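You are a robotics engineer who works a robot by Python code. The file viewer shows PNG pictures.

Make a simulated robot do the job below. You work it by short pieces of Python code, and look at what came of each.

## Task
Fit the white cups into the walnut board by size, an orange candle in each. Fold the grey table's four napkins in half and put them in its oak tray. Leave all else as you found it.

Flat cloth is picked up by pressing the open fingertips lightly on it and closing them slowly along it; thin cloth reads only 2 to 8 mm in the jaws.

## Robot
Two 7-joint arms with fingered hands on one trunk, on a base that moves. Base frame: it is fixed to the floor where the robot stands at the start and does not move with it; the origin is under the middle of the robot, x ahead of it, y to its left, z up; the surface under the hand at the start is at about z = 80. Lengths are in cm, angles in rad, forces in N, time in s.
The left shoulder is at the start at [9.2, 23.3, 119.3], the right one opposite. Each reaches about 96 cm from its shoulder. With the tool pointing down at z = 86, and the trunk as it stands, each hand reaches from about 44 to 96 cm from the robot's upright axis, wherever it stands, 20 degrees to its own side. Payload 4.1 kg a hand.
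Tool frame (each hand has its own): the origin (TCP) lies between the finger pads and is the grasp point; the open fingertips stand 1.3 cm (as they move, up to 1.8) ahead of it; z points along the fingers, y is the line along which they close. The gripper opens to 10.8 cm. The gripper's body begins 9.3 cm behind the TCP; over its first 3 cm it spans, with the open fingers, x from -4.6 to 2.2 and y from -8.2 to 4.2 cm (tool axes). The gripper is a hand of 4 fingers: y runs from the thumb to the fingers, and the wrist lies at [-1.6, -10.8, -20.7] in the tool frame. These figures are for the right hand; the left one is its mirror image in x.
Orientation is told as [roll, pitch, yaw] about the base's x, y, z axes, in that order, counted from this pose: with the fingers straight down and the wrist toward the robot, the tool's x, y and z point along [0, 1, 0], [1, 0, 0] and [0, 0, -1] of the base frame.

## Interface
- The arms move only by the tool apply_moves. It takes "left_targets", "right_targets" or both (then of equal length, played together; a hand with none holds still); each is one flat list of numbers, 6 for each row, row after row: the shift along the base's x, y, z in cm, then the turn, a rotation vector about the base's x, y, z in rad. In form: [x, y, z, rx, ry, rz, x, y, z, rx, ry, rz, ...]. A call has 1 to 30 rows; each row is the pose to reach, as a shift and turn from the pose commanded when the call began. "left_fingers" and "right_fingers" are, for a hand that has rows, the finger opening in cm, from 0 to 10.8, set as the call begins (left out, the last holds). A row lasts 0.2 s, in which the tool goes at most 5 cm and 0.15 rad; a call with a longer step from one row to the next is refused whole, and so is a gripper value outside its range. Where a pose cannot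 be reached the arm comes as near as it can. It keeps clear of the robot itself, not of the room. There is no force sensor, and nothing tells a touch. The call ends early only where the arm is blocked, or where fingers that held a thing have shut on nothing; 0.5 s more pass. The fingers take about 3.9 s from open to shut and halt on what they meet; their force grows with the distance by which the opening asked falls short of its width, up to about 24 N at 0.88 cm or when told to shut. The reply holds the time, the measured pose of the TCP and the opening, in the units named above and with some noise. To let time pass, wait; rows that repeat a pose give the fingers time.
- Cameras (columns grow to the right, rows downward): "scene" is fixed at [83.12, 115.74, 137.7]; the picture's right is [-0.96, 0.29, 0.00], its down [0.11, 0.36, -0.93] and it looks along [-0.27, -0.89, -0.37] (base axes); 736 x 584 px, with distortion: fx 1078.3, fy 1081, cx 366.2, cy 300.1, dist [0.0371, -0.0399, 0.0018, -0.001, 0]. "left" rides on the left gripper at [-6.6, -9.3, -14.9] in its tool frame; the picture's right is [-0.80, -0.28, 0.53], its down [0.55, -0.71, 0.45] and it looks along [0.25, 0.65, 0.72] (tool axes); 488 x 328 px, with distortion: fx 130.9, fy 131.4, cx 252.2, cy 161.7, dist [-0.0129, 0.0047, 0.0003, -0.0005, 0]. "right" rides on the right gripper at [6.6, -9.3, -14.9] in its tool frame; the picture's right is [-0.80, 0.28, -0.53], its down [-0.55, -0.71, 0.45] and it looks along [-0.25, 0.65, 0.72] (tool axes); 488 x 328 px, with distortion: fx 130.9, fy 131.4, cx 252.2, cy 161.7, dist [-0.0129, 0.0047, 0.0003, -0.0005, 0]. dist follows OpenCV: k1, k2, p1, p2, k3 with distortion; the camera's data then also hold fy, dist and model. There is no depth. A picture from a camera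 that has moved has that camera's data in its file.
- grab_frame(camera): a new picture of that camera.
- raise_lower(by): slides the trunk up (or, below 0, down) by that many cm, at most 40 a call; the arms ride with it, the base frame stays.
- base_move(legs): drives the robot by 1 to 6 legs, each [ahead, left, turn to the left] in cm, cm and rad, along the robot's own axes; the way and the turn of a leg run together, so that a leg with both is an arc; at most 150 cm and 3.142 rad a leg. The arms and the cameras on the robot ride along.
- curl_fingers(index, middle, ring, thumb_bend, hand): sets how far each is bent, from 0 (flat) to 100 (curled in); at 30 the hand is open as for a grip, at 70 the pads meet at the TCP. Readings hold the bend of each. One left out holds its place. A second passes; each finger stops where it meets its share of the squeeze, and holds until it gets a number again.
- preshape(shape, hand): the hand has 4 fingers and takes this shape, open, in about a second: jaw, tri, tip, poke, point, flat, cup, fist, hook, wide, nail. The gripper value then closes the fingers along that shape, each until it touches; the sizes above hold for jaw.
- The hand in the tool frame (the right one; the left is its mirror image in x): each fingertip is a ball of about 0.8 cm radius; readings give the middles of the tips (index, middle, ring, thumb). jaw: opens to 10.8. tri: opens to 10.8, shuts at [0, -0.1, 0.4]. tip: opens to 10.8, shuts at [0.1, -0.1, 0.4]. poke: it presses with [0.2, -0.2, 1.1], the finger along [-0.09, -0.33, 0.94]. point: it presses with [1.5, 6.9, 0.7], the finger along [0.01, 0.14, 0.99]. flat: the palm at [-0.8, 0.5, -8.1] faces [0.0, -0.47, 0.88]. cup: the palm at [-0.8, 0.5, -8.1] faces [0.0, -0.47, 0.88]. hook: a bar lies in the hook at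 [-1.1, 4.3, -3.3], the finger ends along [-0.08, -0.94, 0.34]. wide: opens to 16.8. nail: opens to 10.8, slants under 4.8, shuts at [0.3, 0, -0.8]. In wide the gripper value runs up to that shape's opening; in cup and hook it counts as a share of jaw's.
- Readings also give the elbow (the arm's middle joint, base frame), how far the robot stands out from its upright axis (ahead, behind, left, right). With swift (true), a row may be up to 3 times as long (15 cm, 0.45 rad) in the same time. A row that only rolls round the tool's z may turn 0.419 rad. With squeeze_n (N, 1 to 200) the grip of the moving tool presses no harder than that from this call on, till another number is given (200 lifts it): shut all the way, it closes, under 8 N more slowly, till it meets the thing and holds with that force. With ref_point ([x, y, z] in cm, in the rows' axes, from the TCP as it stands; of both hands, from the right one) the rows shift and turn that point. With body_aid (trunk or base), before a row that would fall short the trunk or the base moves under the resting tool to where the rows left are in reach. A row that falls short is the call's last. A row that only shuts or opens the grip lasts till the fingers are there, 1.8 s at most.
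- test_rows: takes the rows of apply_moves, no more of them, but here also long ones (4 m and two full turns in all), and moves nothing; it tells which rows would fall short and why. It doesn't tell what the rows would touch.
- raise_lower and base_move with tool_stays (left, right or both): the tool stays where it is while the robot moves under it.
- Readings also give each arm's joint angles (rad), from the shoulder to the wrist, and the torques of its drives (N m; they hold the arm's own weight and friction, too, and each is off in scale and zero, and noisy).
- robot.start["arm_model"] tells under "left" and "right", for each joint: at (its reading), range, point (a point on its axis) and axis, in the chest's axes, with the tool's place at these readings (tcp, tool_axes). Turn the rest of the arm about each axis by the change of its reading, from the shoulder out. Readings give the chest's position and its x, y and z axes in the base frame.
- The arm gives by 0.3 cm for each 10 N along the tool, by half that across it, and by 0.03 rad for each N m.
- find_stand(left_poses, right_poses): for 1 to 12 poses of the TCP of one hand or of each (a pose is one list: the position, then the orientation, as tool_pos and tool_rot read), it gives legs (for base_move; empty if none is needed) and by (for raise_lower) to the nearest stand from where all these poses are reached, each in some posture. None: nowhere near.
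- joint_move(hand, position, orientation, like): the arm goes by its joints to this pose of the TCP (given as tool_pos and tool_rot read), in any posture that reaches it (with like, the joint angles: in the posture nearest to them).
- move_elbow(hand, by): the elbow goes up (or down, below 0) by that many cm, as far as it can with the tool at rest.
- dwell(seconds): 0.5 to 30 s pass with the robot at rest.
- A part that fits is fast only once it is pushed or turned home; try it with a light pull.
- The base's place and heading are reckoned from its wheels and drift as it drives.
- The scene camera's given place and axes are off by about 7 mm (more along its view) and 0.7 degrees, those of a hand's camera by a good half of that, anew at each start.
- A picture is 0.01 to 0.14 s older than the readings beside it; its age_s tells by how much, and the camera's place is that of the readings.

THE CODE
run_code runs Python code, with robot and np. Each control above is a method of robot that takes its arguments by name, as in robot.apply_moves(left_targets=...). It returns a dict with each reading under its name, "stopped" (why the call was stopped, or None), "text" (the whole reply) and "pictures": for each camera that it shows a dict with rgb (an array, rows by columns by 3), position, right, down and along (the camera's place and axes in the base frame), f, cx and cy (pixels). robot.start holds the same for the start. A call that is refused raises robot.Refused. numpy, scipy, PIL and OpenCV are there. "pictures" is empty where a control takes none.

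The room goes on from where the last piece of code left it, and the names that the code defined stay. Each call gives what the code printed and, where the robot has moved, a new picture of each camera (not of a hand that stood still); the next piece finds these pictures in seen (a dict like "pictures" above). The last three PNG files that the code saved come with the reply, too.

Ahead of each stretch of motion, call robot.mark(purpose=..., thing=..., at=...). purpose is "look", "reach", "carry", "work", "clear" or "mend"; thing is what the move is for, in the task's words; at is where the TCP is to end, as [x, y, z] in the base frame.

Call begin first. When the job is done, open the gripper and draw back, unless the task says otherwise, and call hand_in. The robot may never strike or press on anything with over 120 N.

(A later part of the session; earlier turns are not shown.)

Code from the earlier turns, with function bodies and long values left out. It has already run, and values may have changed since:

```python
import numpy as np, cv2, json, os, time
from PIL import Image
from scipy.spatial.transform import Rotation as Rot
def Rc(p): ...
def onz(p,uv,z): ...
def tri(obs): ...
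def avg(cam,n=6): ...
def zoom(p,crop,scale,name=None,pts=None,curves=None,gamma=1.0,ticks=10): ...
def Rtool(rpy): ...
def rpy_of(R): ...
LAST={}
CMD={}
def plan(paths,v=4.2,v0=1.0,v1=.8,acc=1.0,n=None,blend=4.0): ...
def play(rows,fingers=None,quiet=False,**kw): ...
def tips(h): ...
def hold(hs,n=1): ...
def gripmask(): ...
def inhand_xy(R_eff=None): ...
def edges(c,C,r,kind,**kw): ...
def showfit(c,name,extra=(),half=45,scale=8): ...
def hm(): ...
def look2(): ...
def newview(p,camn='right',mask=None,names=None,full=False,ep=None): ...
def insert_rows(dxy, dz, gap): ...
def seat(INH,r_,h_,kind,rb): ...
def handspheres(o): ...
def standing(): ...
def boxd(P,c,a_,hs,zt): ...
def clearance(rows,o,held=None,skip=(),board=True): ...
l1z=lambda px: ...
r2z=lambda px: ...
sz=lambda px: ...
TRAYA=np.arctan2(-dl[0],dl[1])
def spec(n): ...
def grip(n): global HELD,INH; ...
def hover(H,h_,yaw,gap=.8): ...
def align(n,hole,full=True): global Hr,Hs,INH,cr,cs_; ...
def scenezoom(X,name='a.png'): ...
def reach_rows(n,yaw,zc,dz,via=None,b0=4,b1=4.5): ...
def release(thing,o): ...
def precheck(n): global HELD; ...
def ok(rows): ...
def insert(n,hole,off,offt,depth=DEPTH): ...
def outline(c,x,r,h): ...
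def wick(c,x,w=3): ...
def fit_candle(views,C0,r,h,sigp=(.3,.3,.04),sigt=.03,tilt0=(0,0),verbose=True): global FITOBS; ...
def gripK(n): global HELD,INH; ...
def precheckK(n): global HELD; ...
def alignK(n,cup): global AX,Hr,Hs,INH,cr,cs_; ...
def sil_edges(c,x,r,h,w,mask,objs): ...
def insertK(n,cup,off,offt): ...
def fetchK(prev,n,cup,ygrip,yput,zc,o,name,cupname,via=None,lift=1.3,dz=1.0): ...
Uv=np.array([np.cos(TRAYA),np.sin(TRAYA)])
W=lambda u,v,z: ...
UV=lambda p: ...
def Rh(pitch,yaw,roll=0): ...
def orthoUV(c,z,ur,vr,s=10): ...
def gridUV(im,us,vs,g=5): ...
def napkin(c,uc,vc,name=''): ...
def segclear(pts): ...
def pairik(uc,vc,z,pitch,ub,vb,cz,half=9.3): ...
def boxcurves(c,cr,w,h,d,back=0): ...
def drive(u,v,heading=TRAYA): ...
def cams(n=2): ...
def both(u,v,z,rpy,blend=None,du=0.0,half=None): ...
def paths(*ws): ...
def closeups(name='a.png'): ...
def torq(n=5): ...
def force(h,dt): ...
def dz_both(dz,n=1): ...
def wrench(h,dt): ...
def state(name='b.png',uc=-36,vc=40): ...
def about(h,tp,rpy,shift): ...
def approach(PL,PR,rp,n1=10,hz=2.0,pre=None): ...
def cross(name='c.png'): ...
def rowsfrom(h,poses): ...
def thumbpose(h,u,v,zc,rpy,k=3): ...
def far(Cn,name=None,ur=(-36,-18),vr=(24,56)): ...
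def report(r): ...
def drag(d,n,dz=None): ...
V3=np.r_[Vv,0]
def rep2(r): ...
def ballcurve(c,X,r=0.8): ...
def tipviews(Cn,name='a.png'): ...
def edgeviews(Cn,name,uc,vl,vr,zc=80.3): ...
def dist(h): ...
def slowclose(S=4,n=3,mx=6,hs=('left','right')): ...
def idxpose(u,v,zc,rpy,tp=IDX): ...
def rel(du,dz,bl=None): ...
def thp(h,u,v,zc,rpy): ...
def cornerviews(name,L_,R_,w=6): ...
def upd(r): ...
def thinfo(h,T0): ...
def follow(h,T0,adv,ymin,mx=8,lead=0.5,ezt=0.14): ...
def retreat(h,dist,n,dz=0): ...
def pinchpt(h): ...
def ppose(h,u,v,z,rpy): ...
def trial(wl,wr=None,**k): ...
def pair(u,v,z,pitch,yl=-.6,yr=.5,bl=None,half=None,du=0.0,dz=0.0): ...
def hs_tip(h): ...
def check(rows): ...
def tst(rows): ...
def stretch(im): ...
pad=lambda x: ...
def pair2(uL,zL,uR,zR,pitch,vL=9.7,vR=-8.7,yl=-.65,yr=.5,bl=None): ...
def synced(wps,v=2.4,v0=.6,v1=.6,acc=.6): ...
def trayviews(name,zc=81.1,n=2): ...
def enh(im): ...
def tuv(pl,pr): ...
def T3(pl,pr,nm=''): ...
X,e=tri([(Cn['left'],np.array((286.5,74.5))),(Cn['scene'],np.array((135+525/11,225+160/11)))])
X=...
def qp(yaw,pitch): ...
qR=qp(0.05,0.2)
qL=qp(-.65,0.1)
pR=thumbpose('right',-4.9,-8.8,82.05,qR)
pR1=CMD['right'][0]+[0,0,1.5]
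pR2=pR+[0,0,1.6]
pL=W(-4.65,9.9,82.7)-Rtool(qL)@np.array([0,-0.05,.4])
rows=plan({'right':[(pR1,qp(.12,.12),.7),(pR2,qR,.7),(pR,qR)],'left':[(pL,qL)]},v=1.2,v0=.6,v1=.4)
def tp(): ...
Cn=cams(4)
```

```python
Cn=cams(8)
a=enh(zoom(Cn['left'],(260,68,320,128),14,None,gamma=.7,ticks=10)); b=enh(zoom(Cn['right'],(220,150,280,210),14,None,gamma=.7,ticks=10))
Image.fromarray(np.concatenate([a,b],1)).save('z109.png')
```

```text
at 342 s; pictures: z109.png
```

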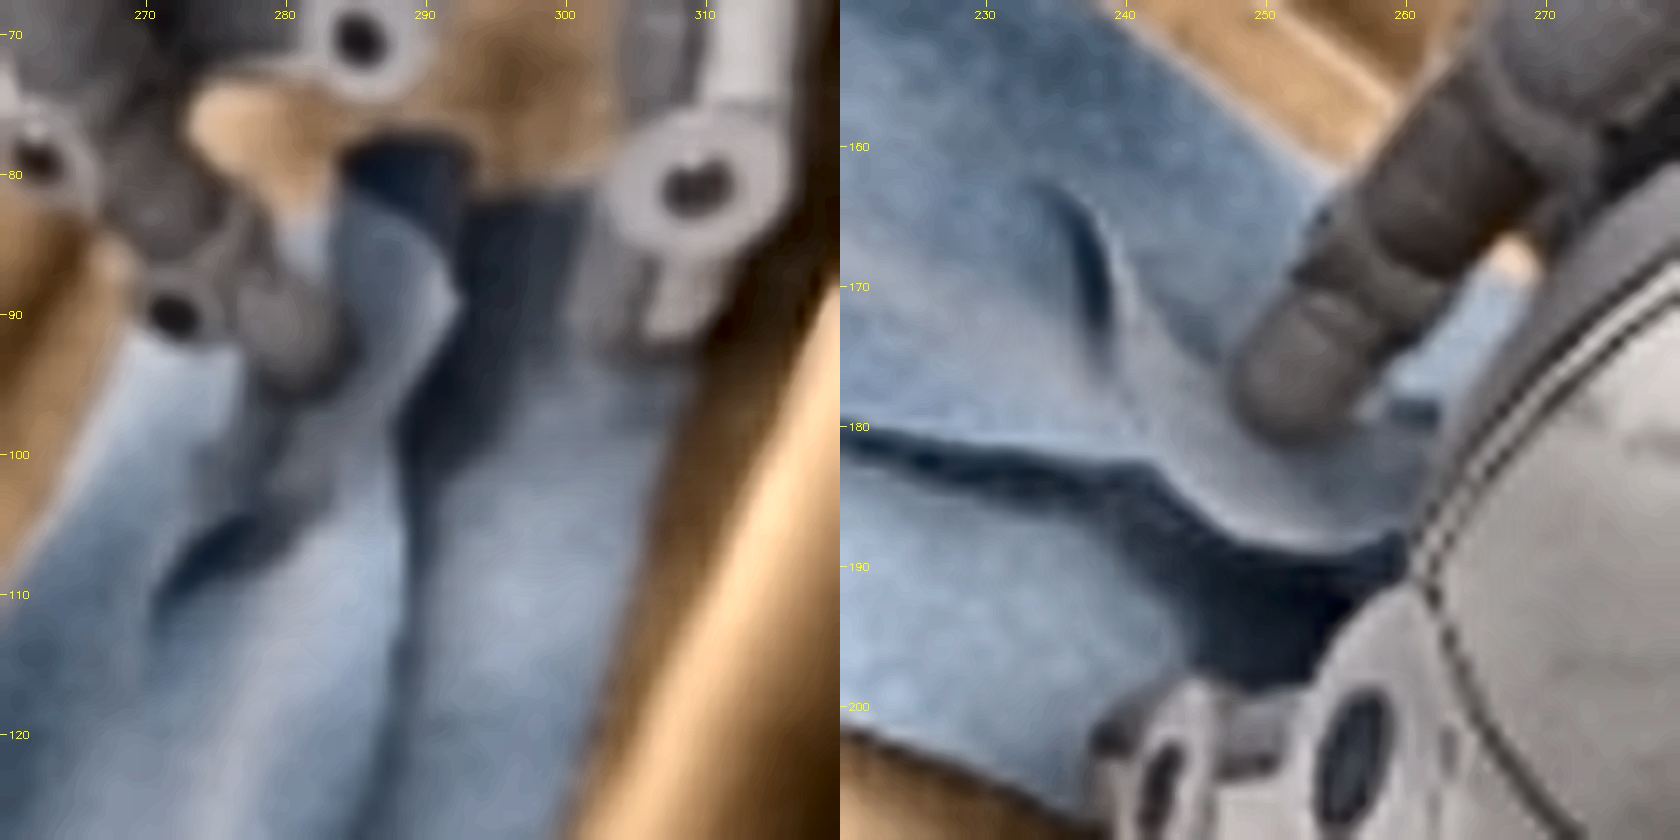

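```python
n=6; f=np.linspace(1/n,1,n)[:,None]
rows={'right':f*np.r_[Uv*1.2,0.15,0,0,0],'left':np.zeros((n,6))}
robot.mark(purpose='reach',thing='blue napkin corners',at=(CMD['right'][0]+rows['right'][-1,:3]).round(1).tolist())
r=play(rows,{'left':0,'right':0},quiet=True,squeeze_n=6.5); tp()
for i in range(4):
    if max(dist('left'),dist('right'))<1.95: break
    r=play(hold(['left','right'],2),quiet=True); tp()
Cn=cams(4); tipviews(Cn,'a110.png')
```

```text
left idx/th [([-4.4, 9.4], 82.74), ([-5.5, 10.4], 82.55)] d 1.54
right idx/th [([-1.1, -8.5], 82.67), ([-2.5, -8.7], 82.43)] d 1.43
at 343 s; pictures: scene, right, left, a110.png
```

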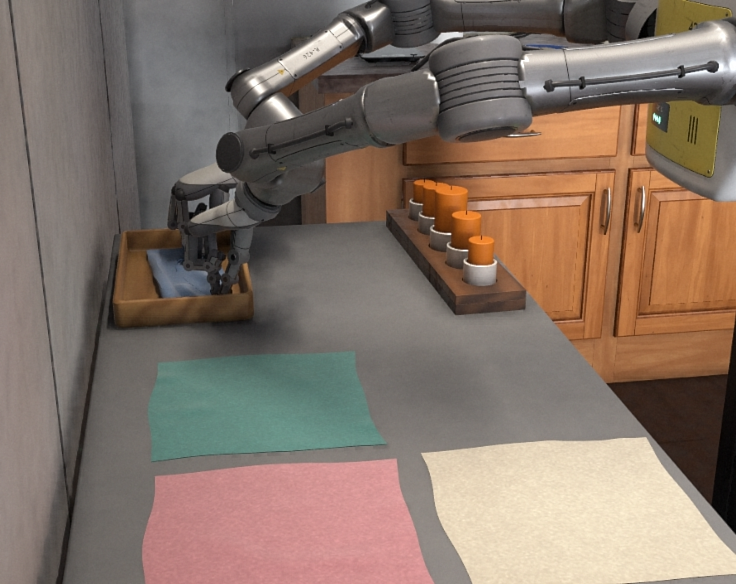

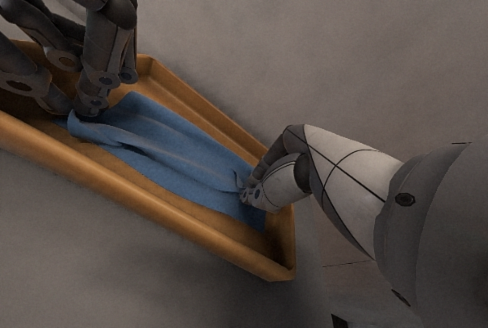

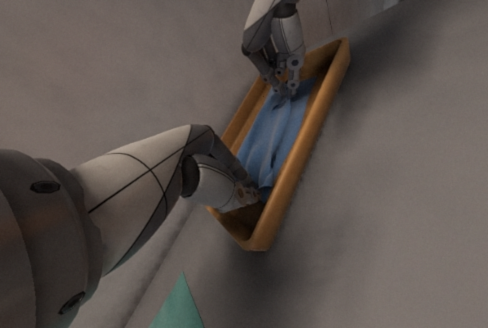

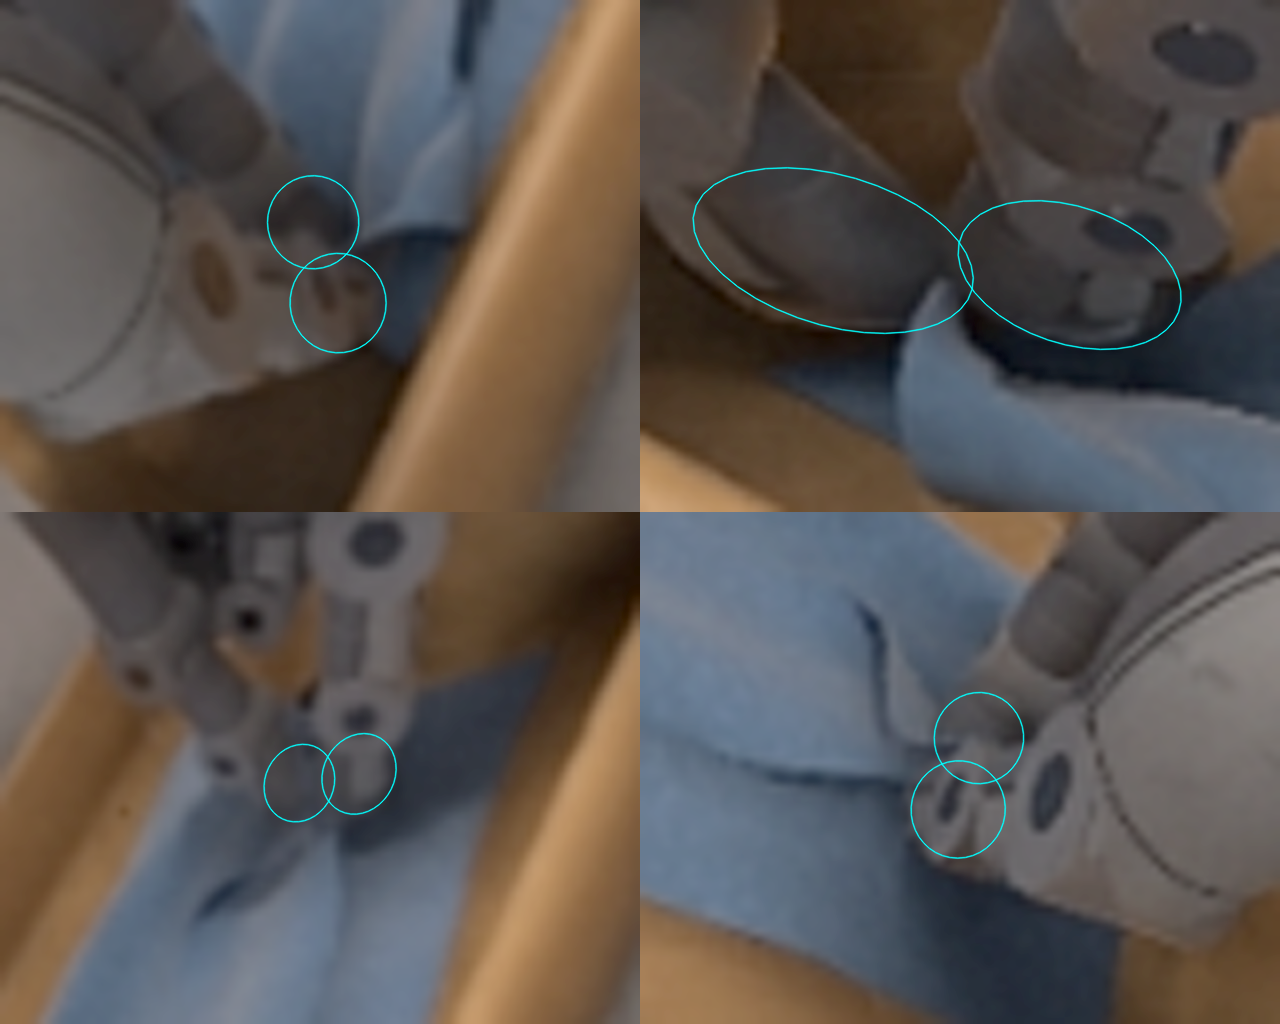

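```python
PP={h:pinchpt(h) for h in ('left','right')}
w0=pair2(-4.8,85.0,-2.6,85.0,0.17,vL=10.0,vR=-9.3,yl=-.6,yr=.05,bl=1.5)
w=pair2(-3.5,90.0,-2.5,90.0,0.25,vL=10.3,vR=-11.3,yl=-.5,yr=.1)
rows=synced([w0,w],v=1.3,v0=.4,v1=.5); check(rows); assert tst(rows)
robot.mark(purpose='mend',thing='blue napkin corners',at=w['right'][0].round(1).tolist())
r=play(rows,squeeze_n=10); tp()
Cn=cams(3)
Image.fromarray(np.concatenate([zoom(Cn['left'],(180,40,340,240),4,None,gamma=.7,ticks=0),zoom(Cn['right'],(50,60,290,260),4,None,gamma=.7,ticks=0)],1)).save('za111.png')
s=avg('scene',3); Image.fromarray(zoom(s,(105,180,275,335),5,None,gamma=.8,ticks=0)).save('s111.png')
```

```text
{'left': 'umax 0.8 rim 1.3 cand 17.0', 'right': 'umax 2.1 rim 2.6 cand 17.6'} cams 13.4
8 every row is in reach
t=345.5 stopped=None base=[-12.77, -12.64, -0.125]
 left pos [64.05, -28.12, 90.53] rot [0.124, -0.218, -0.634] open 0.0 bend [70.0, 100.0, 100.0, 70.0] q [ 1.68  0.48 -1.74  1.17 -2.05  0.59 -2.2 ]
 right pos [62.58, -49.81, 90.47] rot [-0.026, -0.248, -0.012] open 0.0 bend [68.0, 100.0, 100.0, 70.0] q [ 1.42  1.08 -1.56  1.39 -2.14  0.57 -2.22]
   err left [ 0.01 -0.02  0.05] [ 0.002 -0.001 -0.005]
   err right [ 0.   -0.03 -0.  ] [-0.     0.001  0.   ]
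left idx/th [([-2.9, 10.0], 90.2), ([-4.0, 10.6], 89.95)] d 1.25
right idx/th [([-1.7, -10.8], 90.08), ([-2.8, -11.3], 89.93)] d 1.23
at 346 s; pictures: scene, right, left, za111.png, s111.png
```

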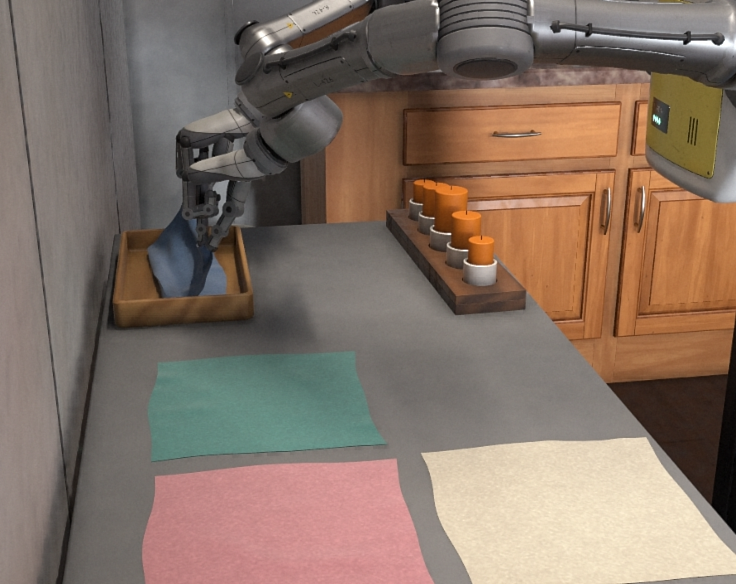

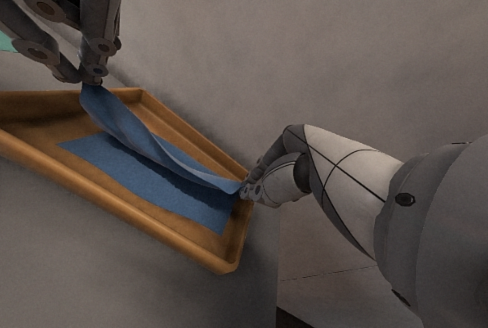

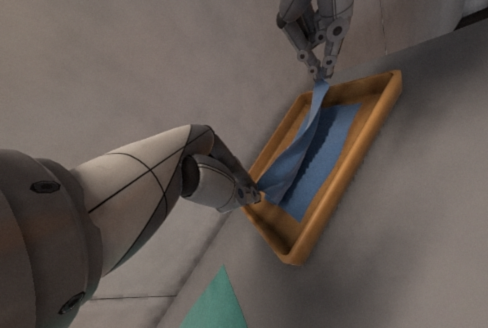

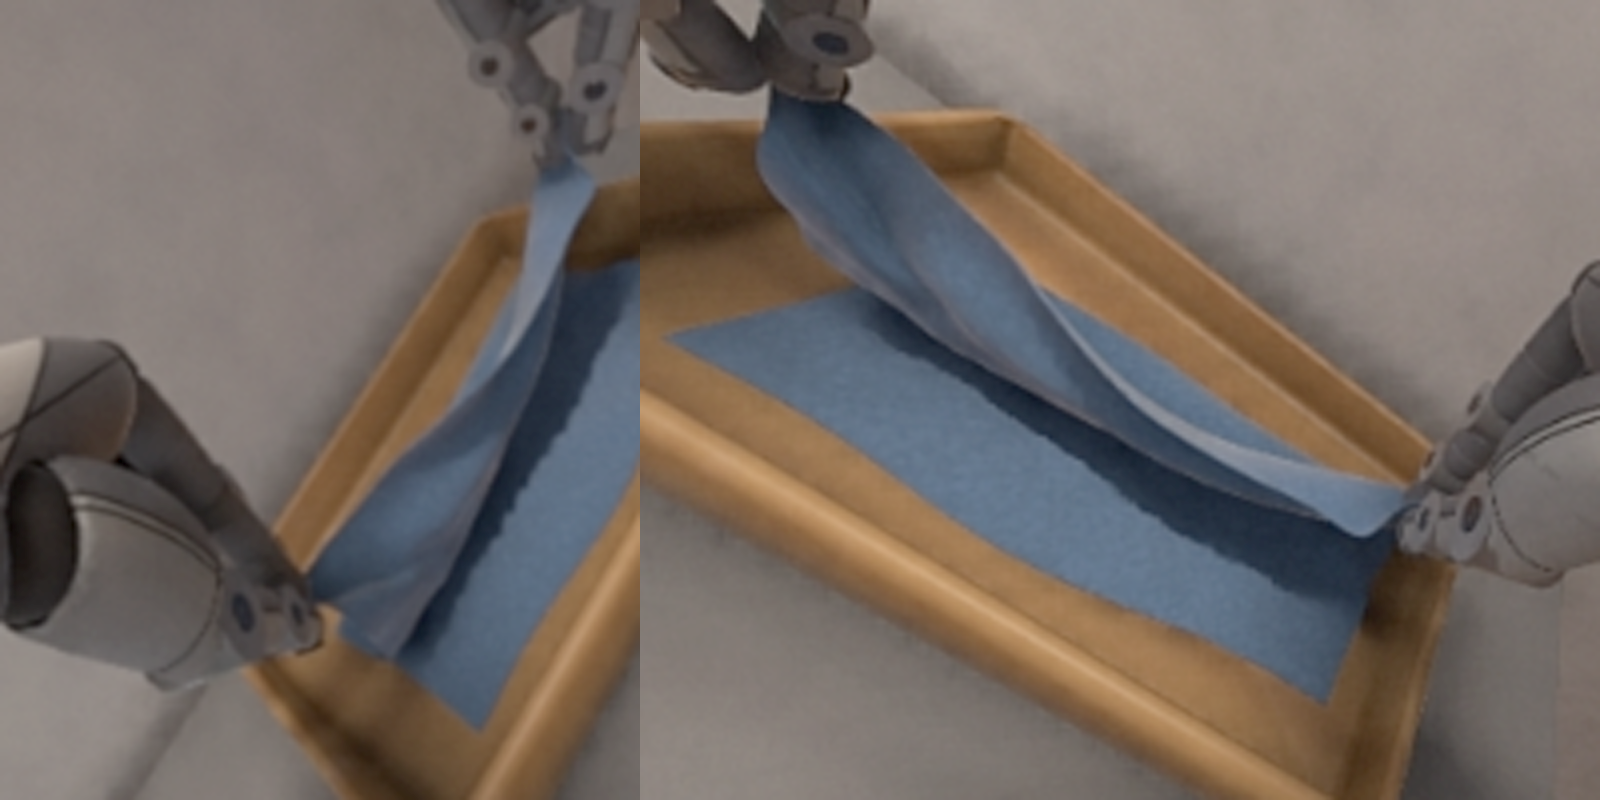

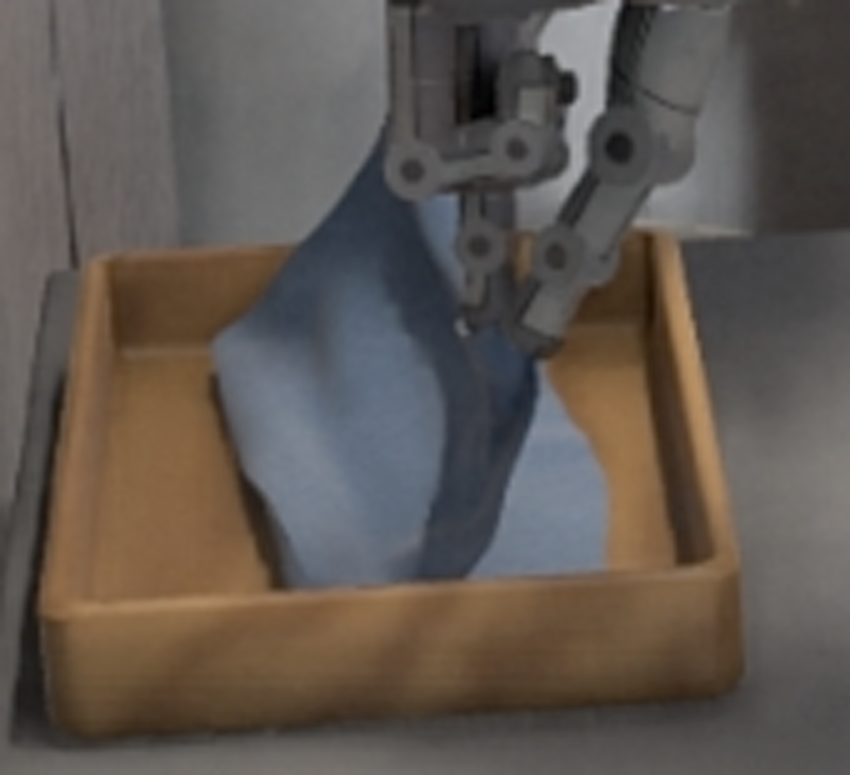

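```python
PP={h:pinchpt(h) for h in ('left','right')}
w0=pair2(0.5,94.2,1.5,93.9,0.35,vL=10.3,vR=-11.9,yl=-.45,yr=.1,bl=2.5)
w=pair2(6.2,93.0,7.1,93.0,0.45,vL=10.3,vR=-12.0,yl=-.4,yr=.1)
rows=synced([w0,w],v=1.6,v0=.5,v1=.5); check(rows); assert tst(rows)
robot.mark(purpose='work',thing='blue napkin',at=w['right'][0].round(1).tolist())
r=play(rows); tp()
Cn=cams(3)
Image.fromarray(np.concatenate([zoom(Cn['left'],(180,40,380,280),3,None,gamma=.7,ticks=0),zoom(Cn['right'],(20,60,290,300),3,None,gamma=.7,ticks=0)],1)).save('za112.png')
s=avg('scene',3); Image.fromarray(zoom(s,(95,170,275,335),5,None,gamma=.8,ticks=0)).save('s112.png')
Cn=trayviews('t112.png')
```

```text
{'left': 'umax 9.3 rim 6.8 cand 19.1', 'right': 'umax 9.6 rim 6.3 cand 19.8'} cams 14.7
9 every row is in reach
t=348.2 stopped=None base=[-12.77, -12.64, -0.125]
 left pos [73.62, -29.19, 93.51] rot [0.19, -0.412, -0.557] open 0.0 bend [70.0, 100.0, 100.0, 70.0] q [ 1.66  0.35 -1.72  0.85 -2.21  0.52 -2.14]
 right pos [71.69, -51.9, 93.49] rot [-0.042, -0.445, -0.004] open 0.0 bend [69.0, 100.0, 100.0, 70.0] q [ 1.4   0.96 -1.51  1.09 -2.21  0.39 -2.26]
   err left [0.05 0.01 0.03] [ 0.003 -0.002 -0.001]
   err right [ 0.01 -0.09  0.04] [0.006 0.003 0.003]
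left idx/th [([6.8, 10.1], 93.27), ([5.7, 10.6], 92.79)] d 1.25
right idx/th [([7.6, -12.2], 93.21), ([6.6, -12.3], 92.85)] d 1.12
at 349 s; pictures: scene, right, left, za112.png, s112.png, t112.png
```

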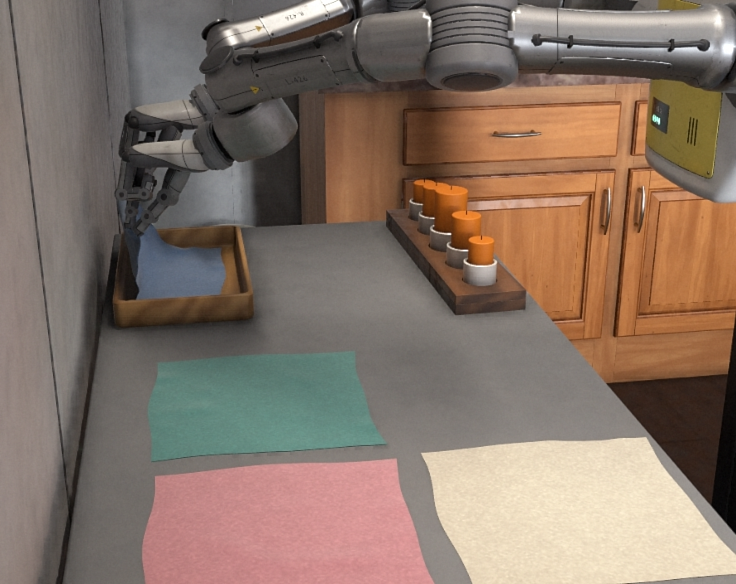

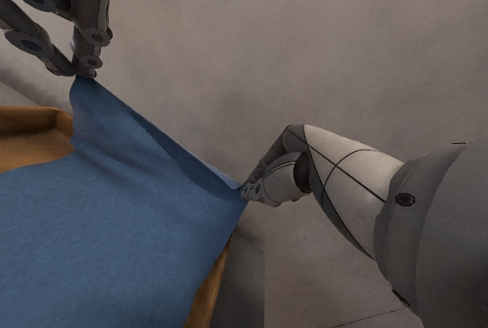

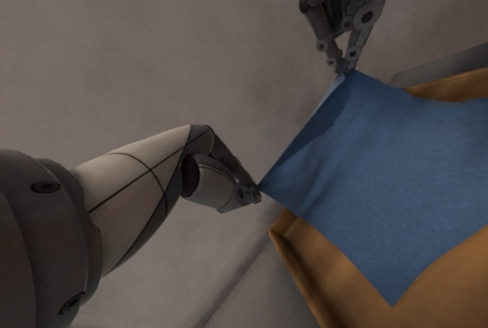

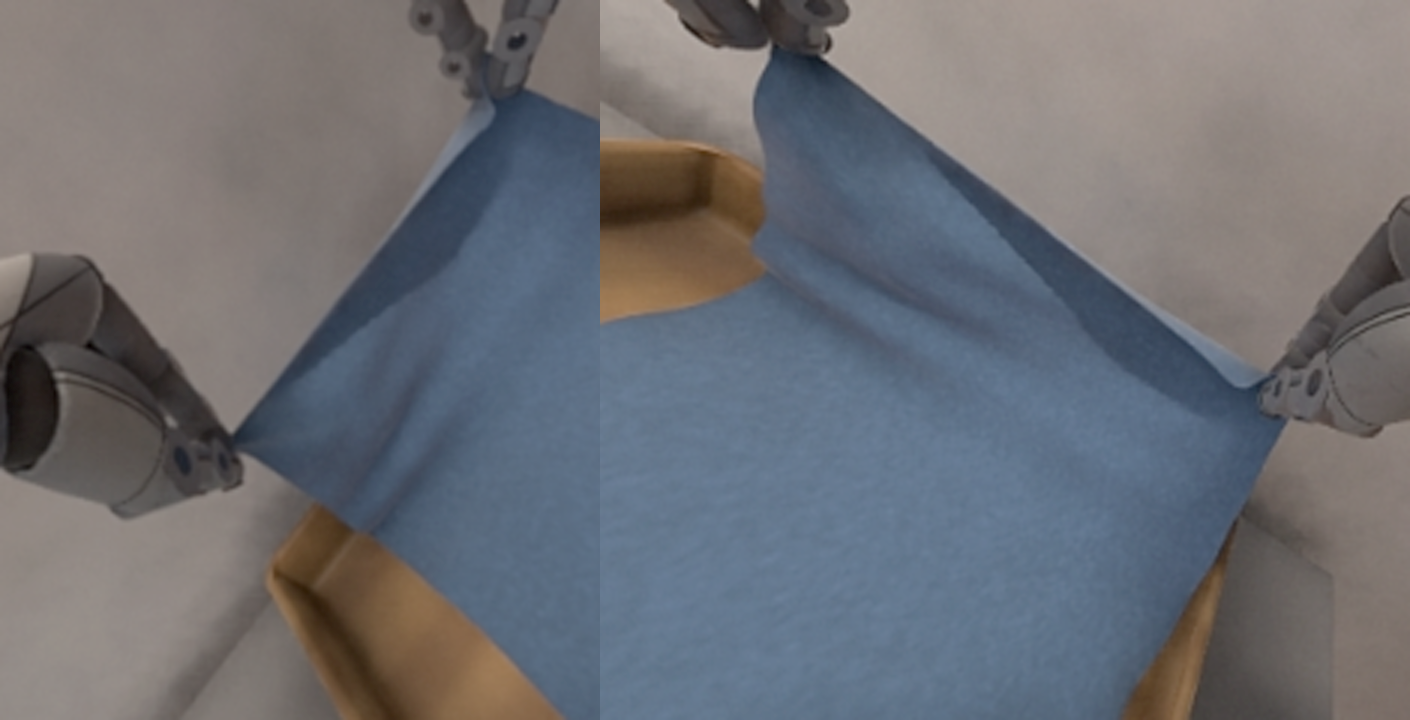

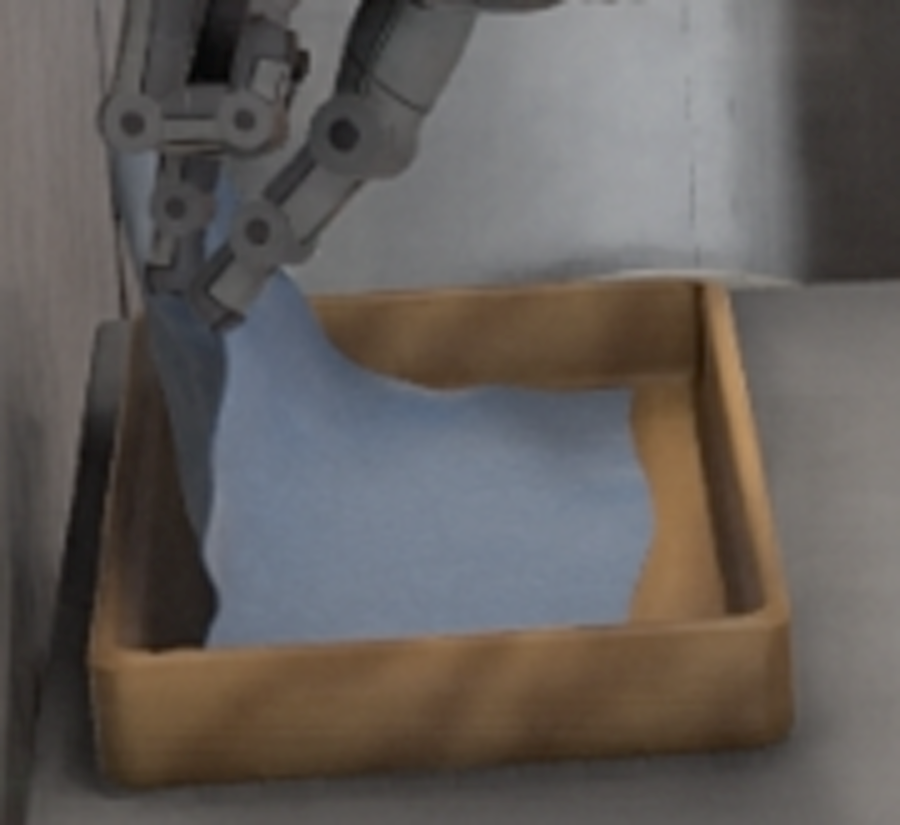

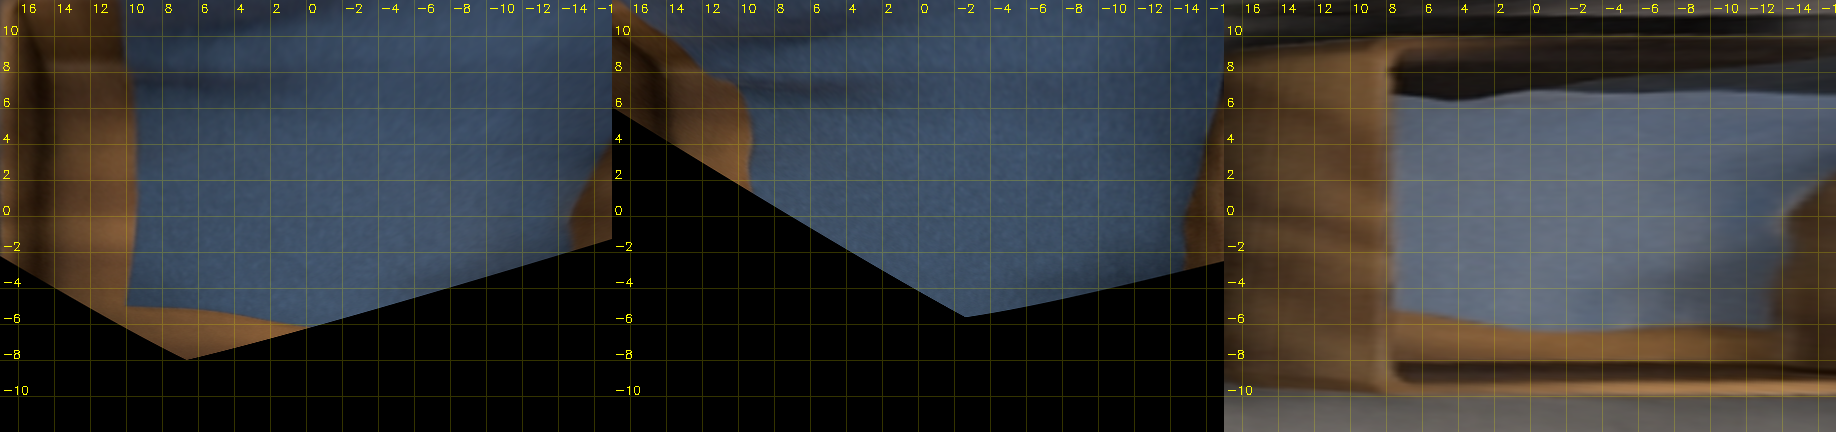

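```python
PP={h:pinchpt(h) for h in ('left','right')}
w0=pair2(3.0,92.0,3.8,91.3,0.4,vL=10.0,vR=-12.2,yl=-.4,yr=.1,bl=2.5)
w1=pair2(-1.0,89.0,0.1,88.2,0.3,vL=9.7,vR=-12.4,yl=-.45,yr=.1,bl=2.5)
w2=pair2(-3.9,85.0,-2.8,84.6,0.16,vL=9.5,vR=-12.6,yl=-.5,yr=.08,bl=1.5)
w=pair2(-4.4,82.5,-3.3,82.5,0.1,vL=9.4,vR=-12.6,yl=-.5,yr=.08)
rows=synced([w0,w1,w2,w],v=1.7,v0=.5,v1=.4); check(rows); assert tst(rows)
robot.mark(purpose='work',thing='blue napkin',at=w['right'][0].round(1).tolist())
r=play(rows); tp()
Cn=cams(3)
Image.fromarray(np.concatenate([zoom(Cn['left'],(190,50,340,240),4,None,gamma=.7,ticks=0),zoom(Cn['right'],(50,60,290,250),4,None,gamma=.7,ticks=0)],1)).save('za113.png')
Cn=trayviews('t113.png',81.4)
```

```text
{'left': 'umax 8.8 rim 1.1 cand 17.9', 'right': 'umax 9.0 rim 0.8 cand 18.1'} cams 14.5
12 every row is in reach
t=351.8 stopped=None base=[-12.77, -12.64, -0.125]
 left pos [63.08, -28.87, 82.91] rot [0.047, -0.087, -0.62] open 0.0 bend [70.0, 100.0, 100.0, 70.0] q [ 1.55  0.38 -1.72  0.97 -1.81  0.56 -2.48]
 right pos [61.41, -51.1, 83.0] rot [-0.004, -0.099, -0.031] open 0.0 bend [69.0, 100.0, 100.0, 70.0] q [ 1.34  1.   -1.61  1.23 -1.91  0.53 -2.43]
   err left [-0.02  0.05 -0.01] [-0.     0.001 -0.002]
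   err right [-0.05 -0.04  0.04] [0.004 0.001 0.005]
left idx/th [([-3.9, 9.2], 82.53), ([-5.0, 9.9], 82.37)] d 1.36
right idx/th [([-2.8, -12.6], 82.53), ([-3.7, -12.7], 82.54)] d 0.92
at 352 s; pictures: scene, right, left, za113.png, t113.png
```

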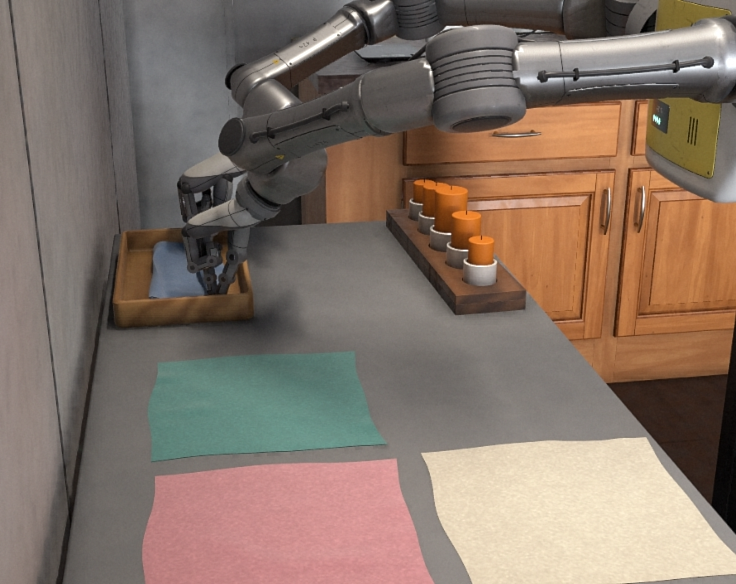

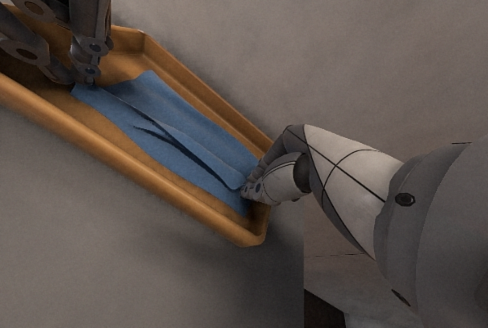

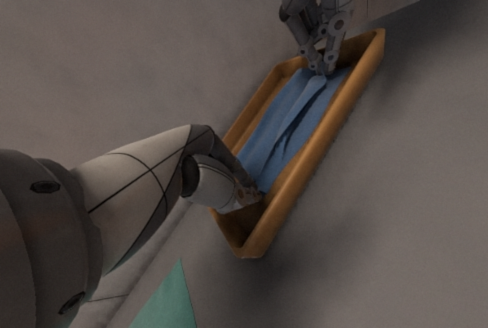

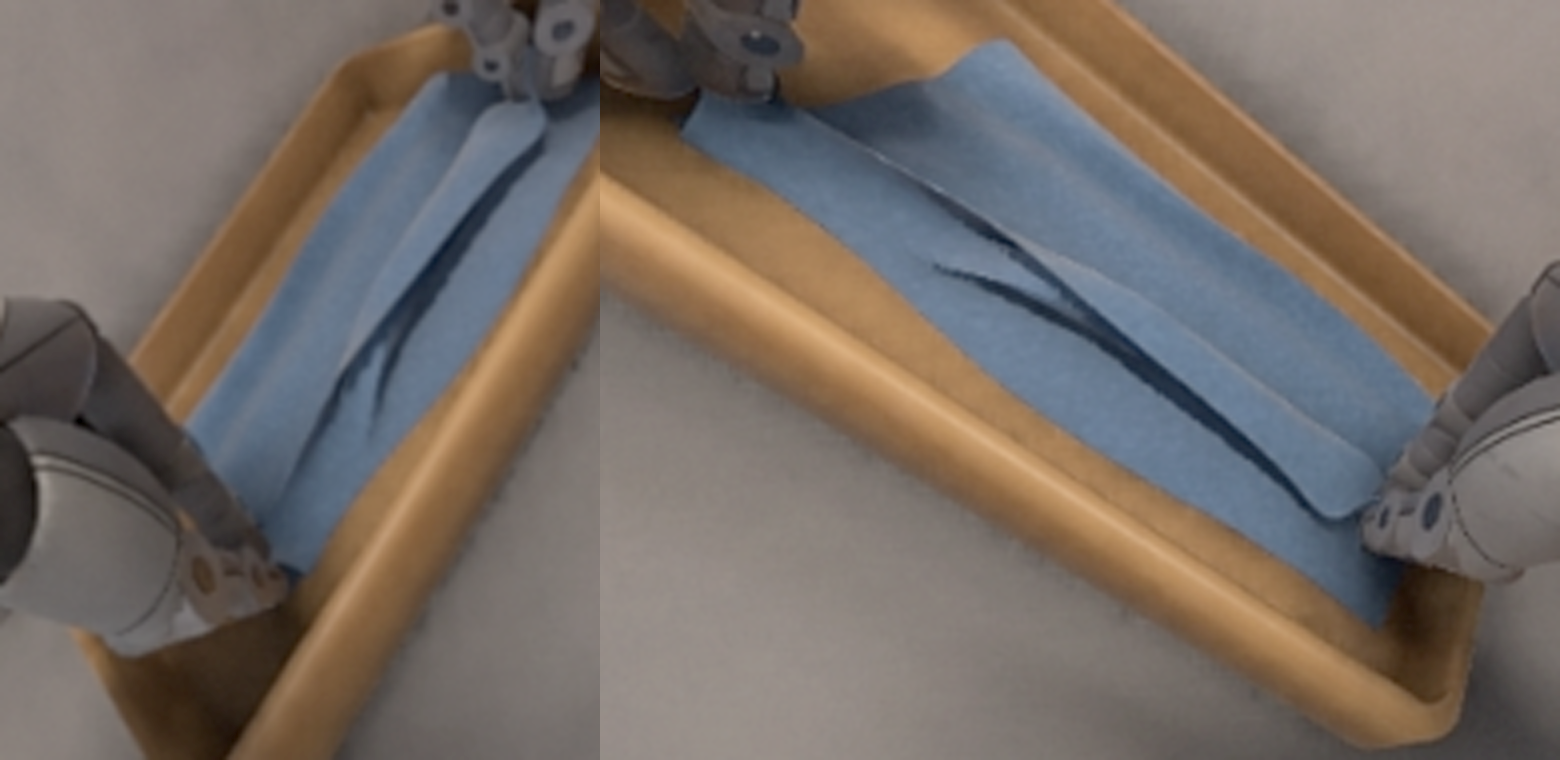

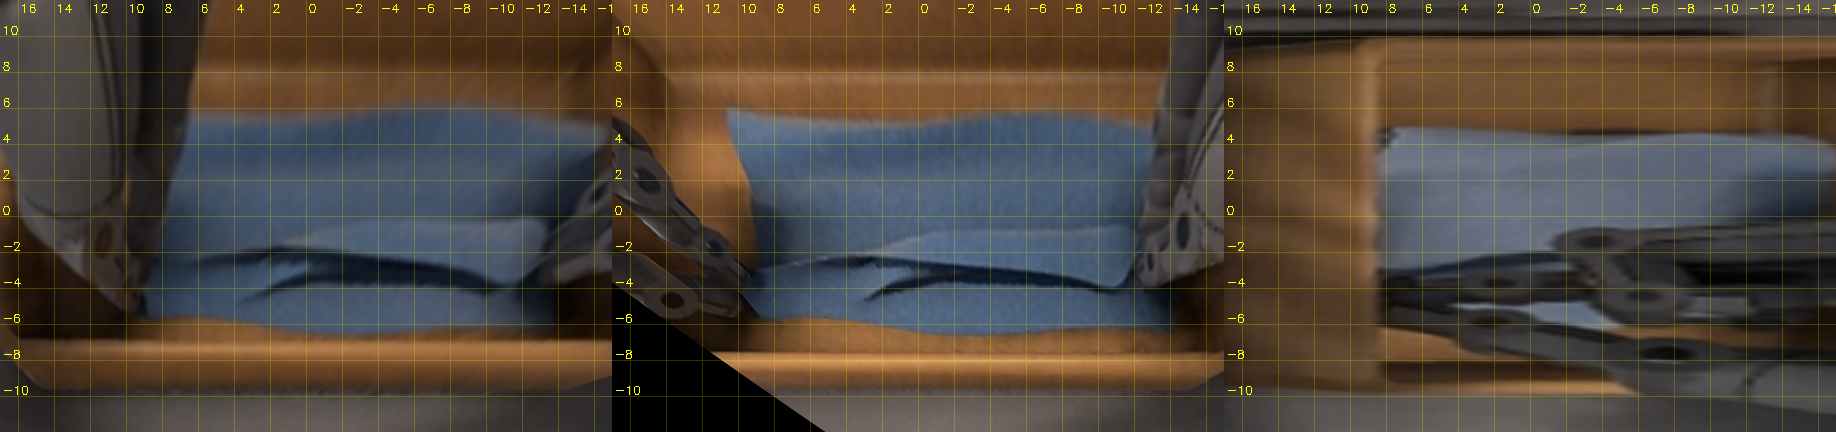

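```python
PP={h:pinchpt(h) for h in ('left','right')}
w=pair2(-5.6,83.7,-5.2,83.7,0.05,vL=10.4,vR=-12.8,yl=-.5,yr=.02)
rows=synced([w],v=.8,v0=.4,v1=.3); check(rows); assert tst(rows)
robot.mark(purpose='work',thing='blue napkin',at=w['right'][0].round(1).tolist())
r=play(rows); tp()
Cn=cams(3)
Image.fromarray(np.concatenate([zoom(Cn['left'],(190,50,340,240),4,None,gamma=.7,ticks=0),zoom(Cn['right'],(50,60,290,250),4,None,gamma=.7,ticks=0)],1)).save('za114.png')
Cn=trayviews('t114.png',81.4)
```

```text
{'left': 'umax 0.5 rim 1.0 cand 17.9', 'right': 'umax 0.5 rim 0.9 cand 18.0'} cams 15.3
4 every row is in reach
t=353.1 stopped=None base=[-12.77, -12.64, -0.125]
 left pos [62.01, -27.82, 84.21] rot [0.028, -0.045, -0.62] open 0.0 bend [70.0, 100.0, 100.0, 70.0] q [ 1.56  0.43 -1.7   1.02 -1.75  0.6  -2.52]
 right pos [59.39, -51.05, 84.21] rot [-0.002, -0.052, -0.093] open 0.0 bend [69.0, 100.0, 100.0, 70.0] q [ 1.37  1.04 -1.61  1.31 -1.93  0.63 -2.33]
   err left [-0.04  0.05  0.06] [ 0.003 -0.003 -0.004]
   err right [-0.07 -0.03  0.04] [-0.001 -0.002  0.002]
left idx/th [([-5.1, 10.1], 83.82), ([-6.1, 10.7], 83.71)] d 1.15
right idx/th [([-4.8, -12.8], 83.71), ([-5.8, -12.9], 83.68)] d 1.03
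at 353 s; pictures: scene, right, left, za114.png, t114.png
```

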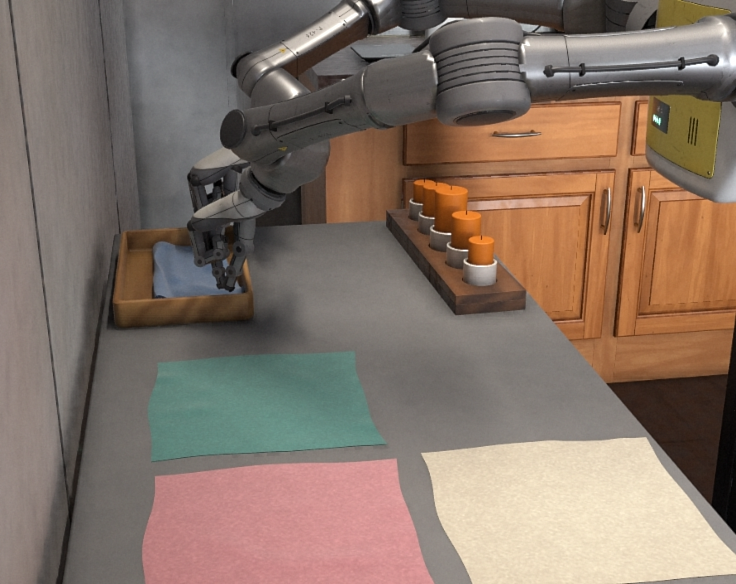

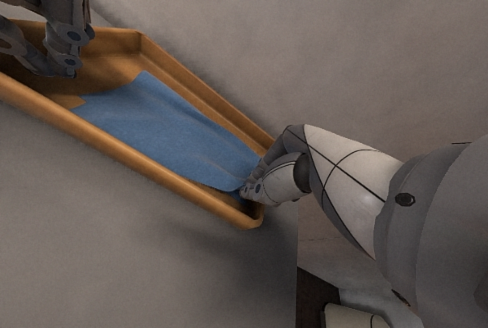

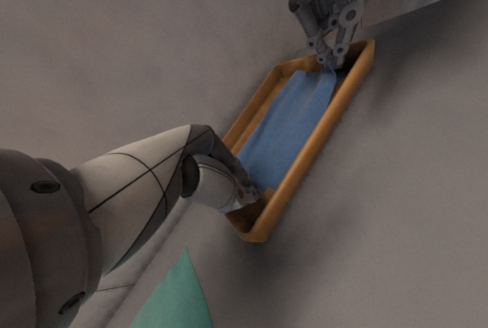

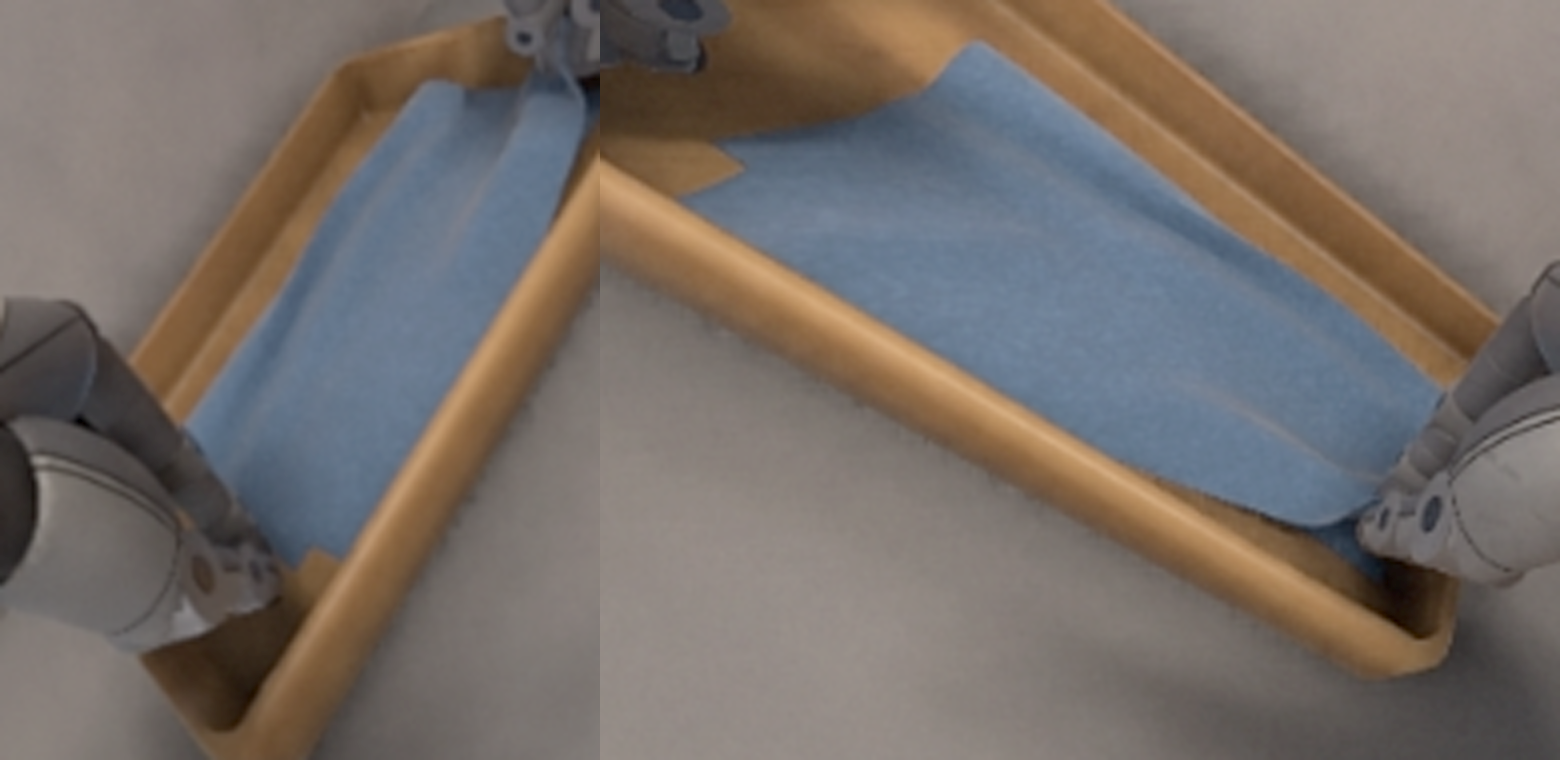

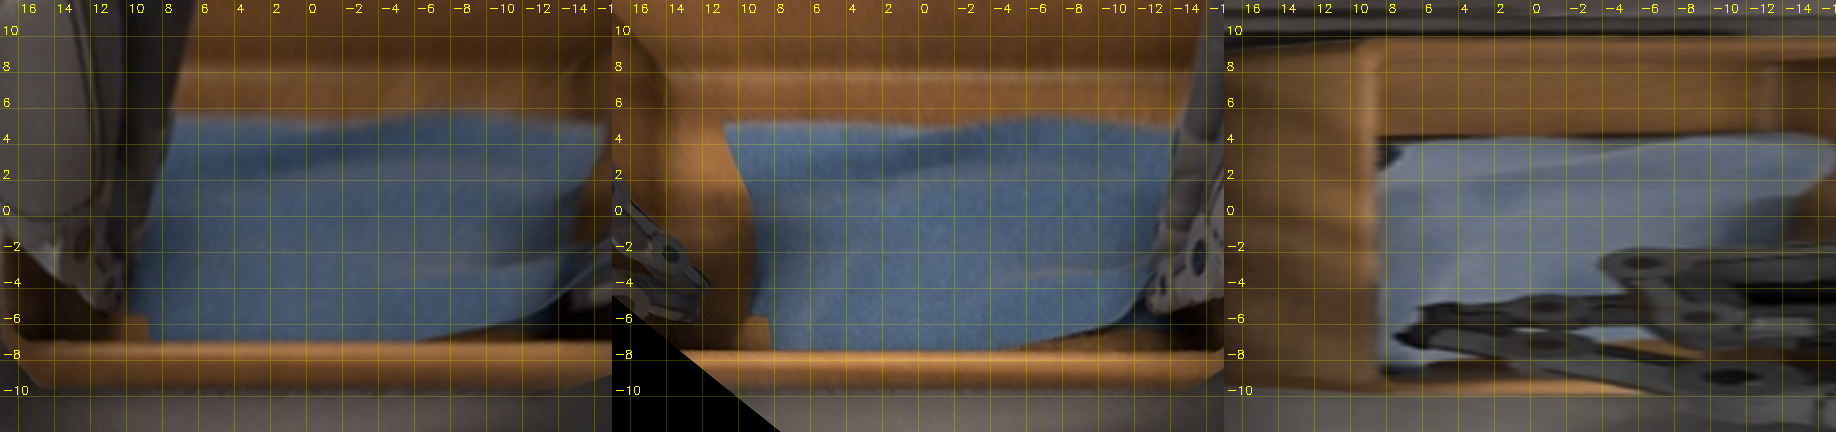

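```python
PP={h:np.array([0,-.1,.4]) for h in ('left','right')}
w=pair2(-4.6,92.5,-4.4,92.5,0.1,vL=13.0,vR=-9.5,yl=-.25,yr=.02)
w0=pair2(-5.0,86.5,-4.6,85.0,0.05,vL=10.4,vR=-12.8,yl=-.5,yr=.02,bl=1.5)
w00=pair2(-5.3,85.0,-4.7,83.6,0.05,vL=10.4,vR=-12.8,yl=-.5,yr=.02)
robot.mark(purpose='clear',thing='blue napkin',at=w['right'][0].round(1).tolist())
rows=synced([w00],v=.4,v0=.3,v1=.3); check(rows); print(len(rows['left']))
r=play(rows,{'right':2.0},quiet=True); tp()
rows=synced([w0,w],v=2.2,v0=.6,v1=.8); check(rows); assert tst(rows)
r=play(rows,{'left':3.5},squeeze_n=200); tp()
Cn=trayviews('t115.png',81.3,n=4)
Image.fromarray(enh(zoom(Cn['scene'],(105,215,275,335),7,None,gamma=.8,ticks=0))).save('s115.png')
```

```text
{'left': 'umax -0.1 rim 1.2 cand 18.0', 'right': 'umax -0.2 rim 1.0 cand 18.1'} cams 15.7
4
left idx/th [([-4.9, 9.9], 84.84), ([-5.9, 10.7], 85.04)] d 1.29
right idx/th [([-2.9, -12.9], 83.71), ([-6.5, -12.9], 83.62)] d 3.64
{'left': 'umax 0.2 rim 2.3 cand 18.7', 'right': 'umax -0.1 rim 1.3 cand 18.8'} cams 12.1
7 every row is in reach
t=356.5 stopped=None base=[-12.77, -12.64, -0.125]
 left pos [63.14, -25.33, 92.95] rot [0.024, -0.098, -0.37] open 3.69 bend [55.0, 93.0, 95.0, 56.0] q [ 1.74  0.51 -1.76  1.18 -1.85  0.75 -2.1 ]
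 right pos [60.72, -47.71, 92.92] rot [0.003, -0.098, -0.093] open 2.11 bend [62.0, 93.0, 95.0, 62.0] q [ 1.51  1.06 -1.6   1.39 -1.91  0.73 -2.28]
   err left [0.02 0.01 0.04] [-0.001 -0.001 -0.003]
   err right [-0.01 -0.02  0.01] [0.005 0.002 0.003]
left idx/th [([-2.0, 12.3], 92.76), ([-7.0, 13.8], 92.45)] d 5.21
right idx/th [([-2.6, -9.6], 92.7), ([-6.2, -9.6], 92.45)] d 3.64
at 356 s; pictures: scene, right, left, t115.png, s115.png
```

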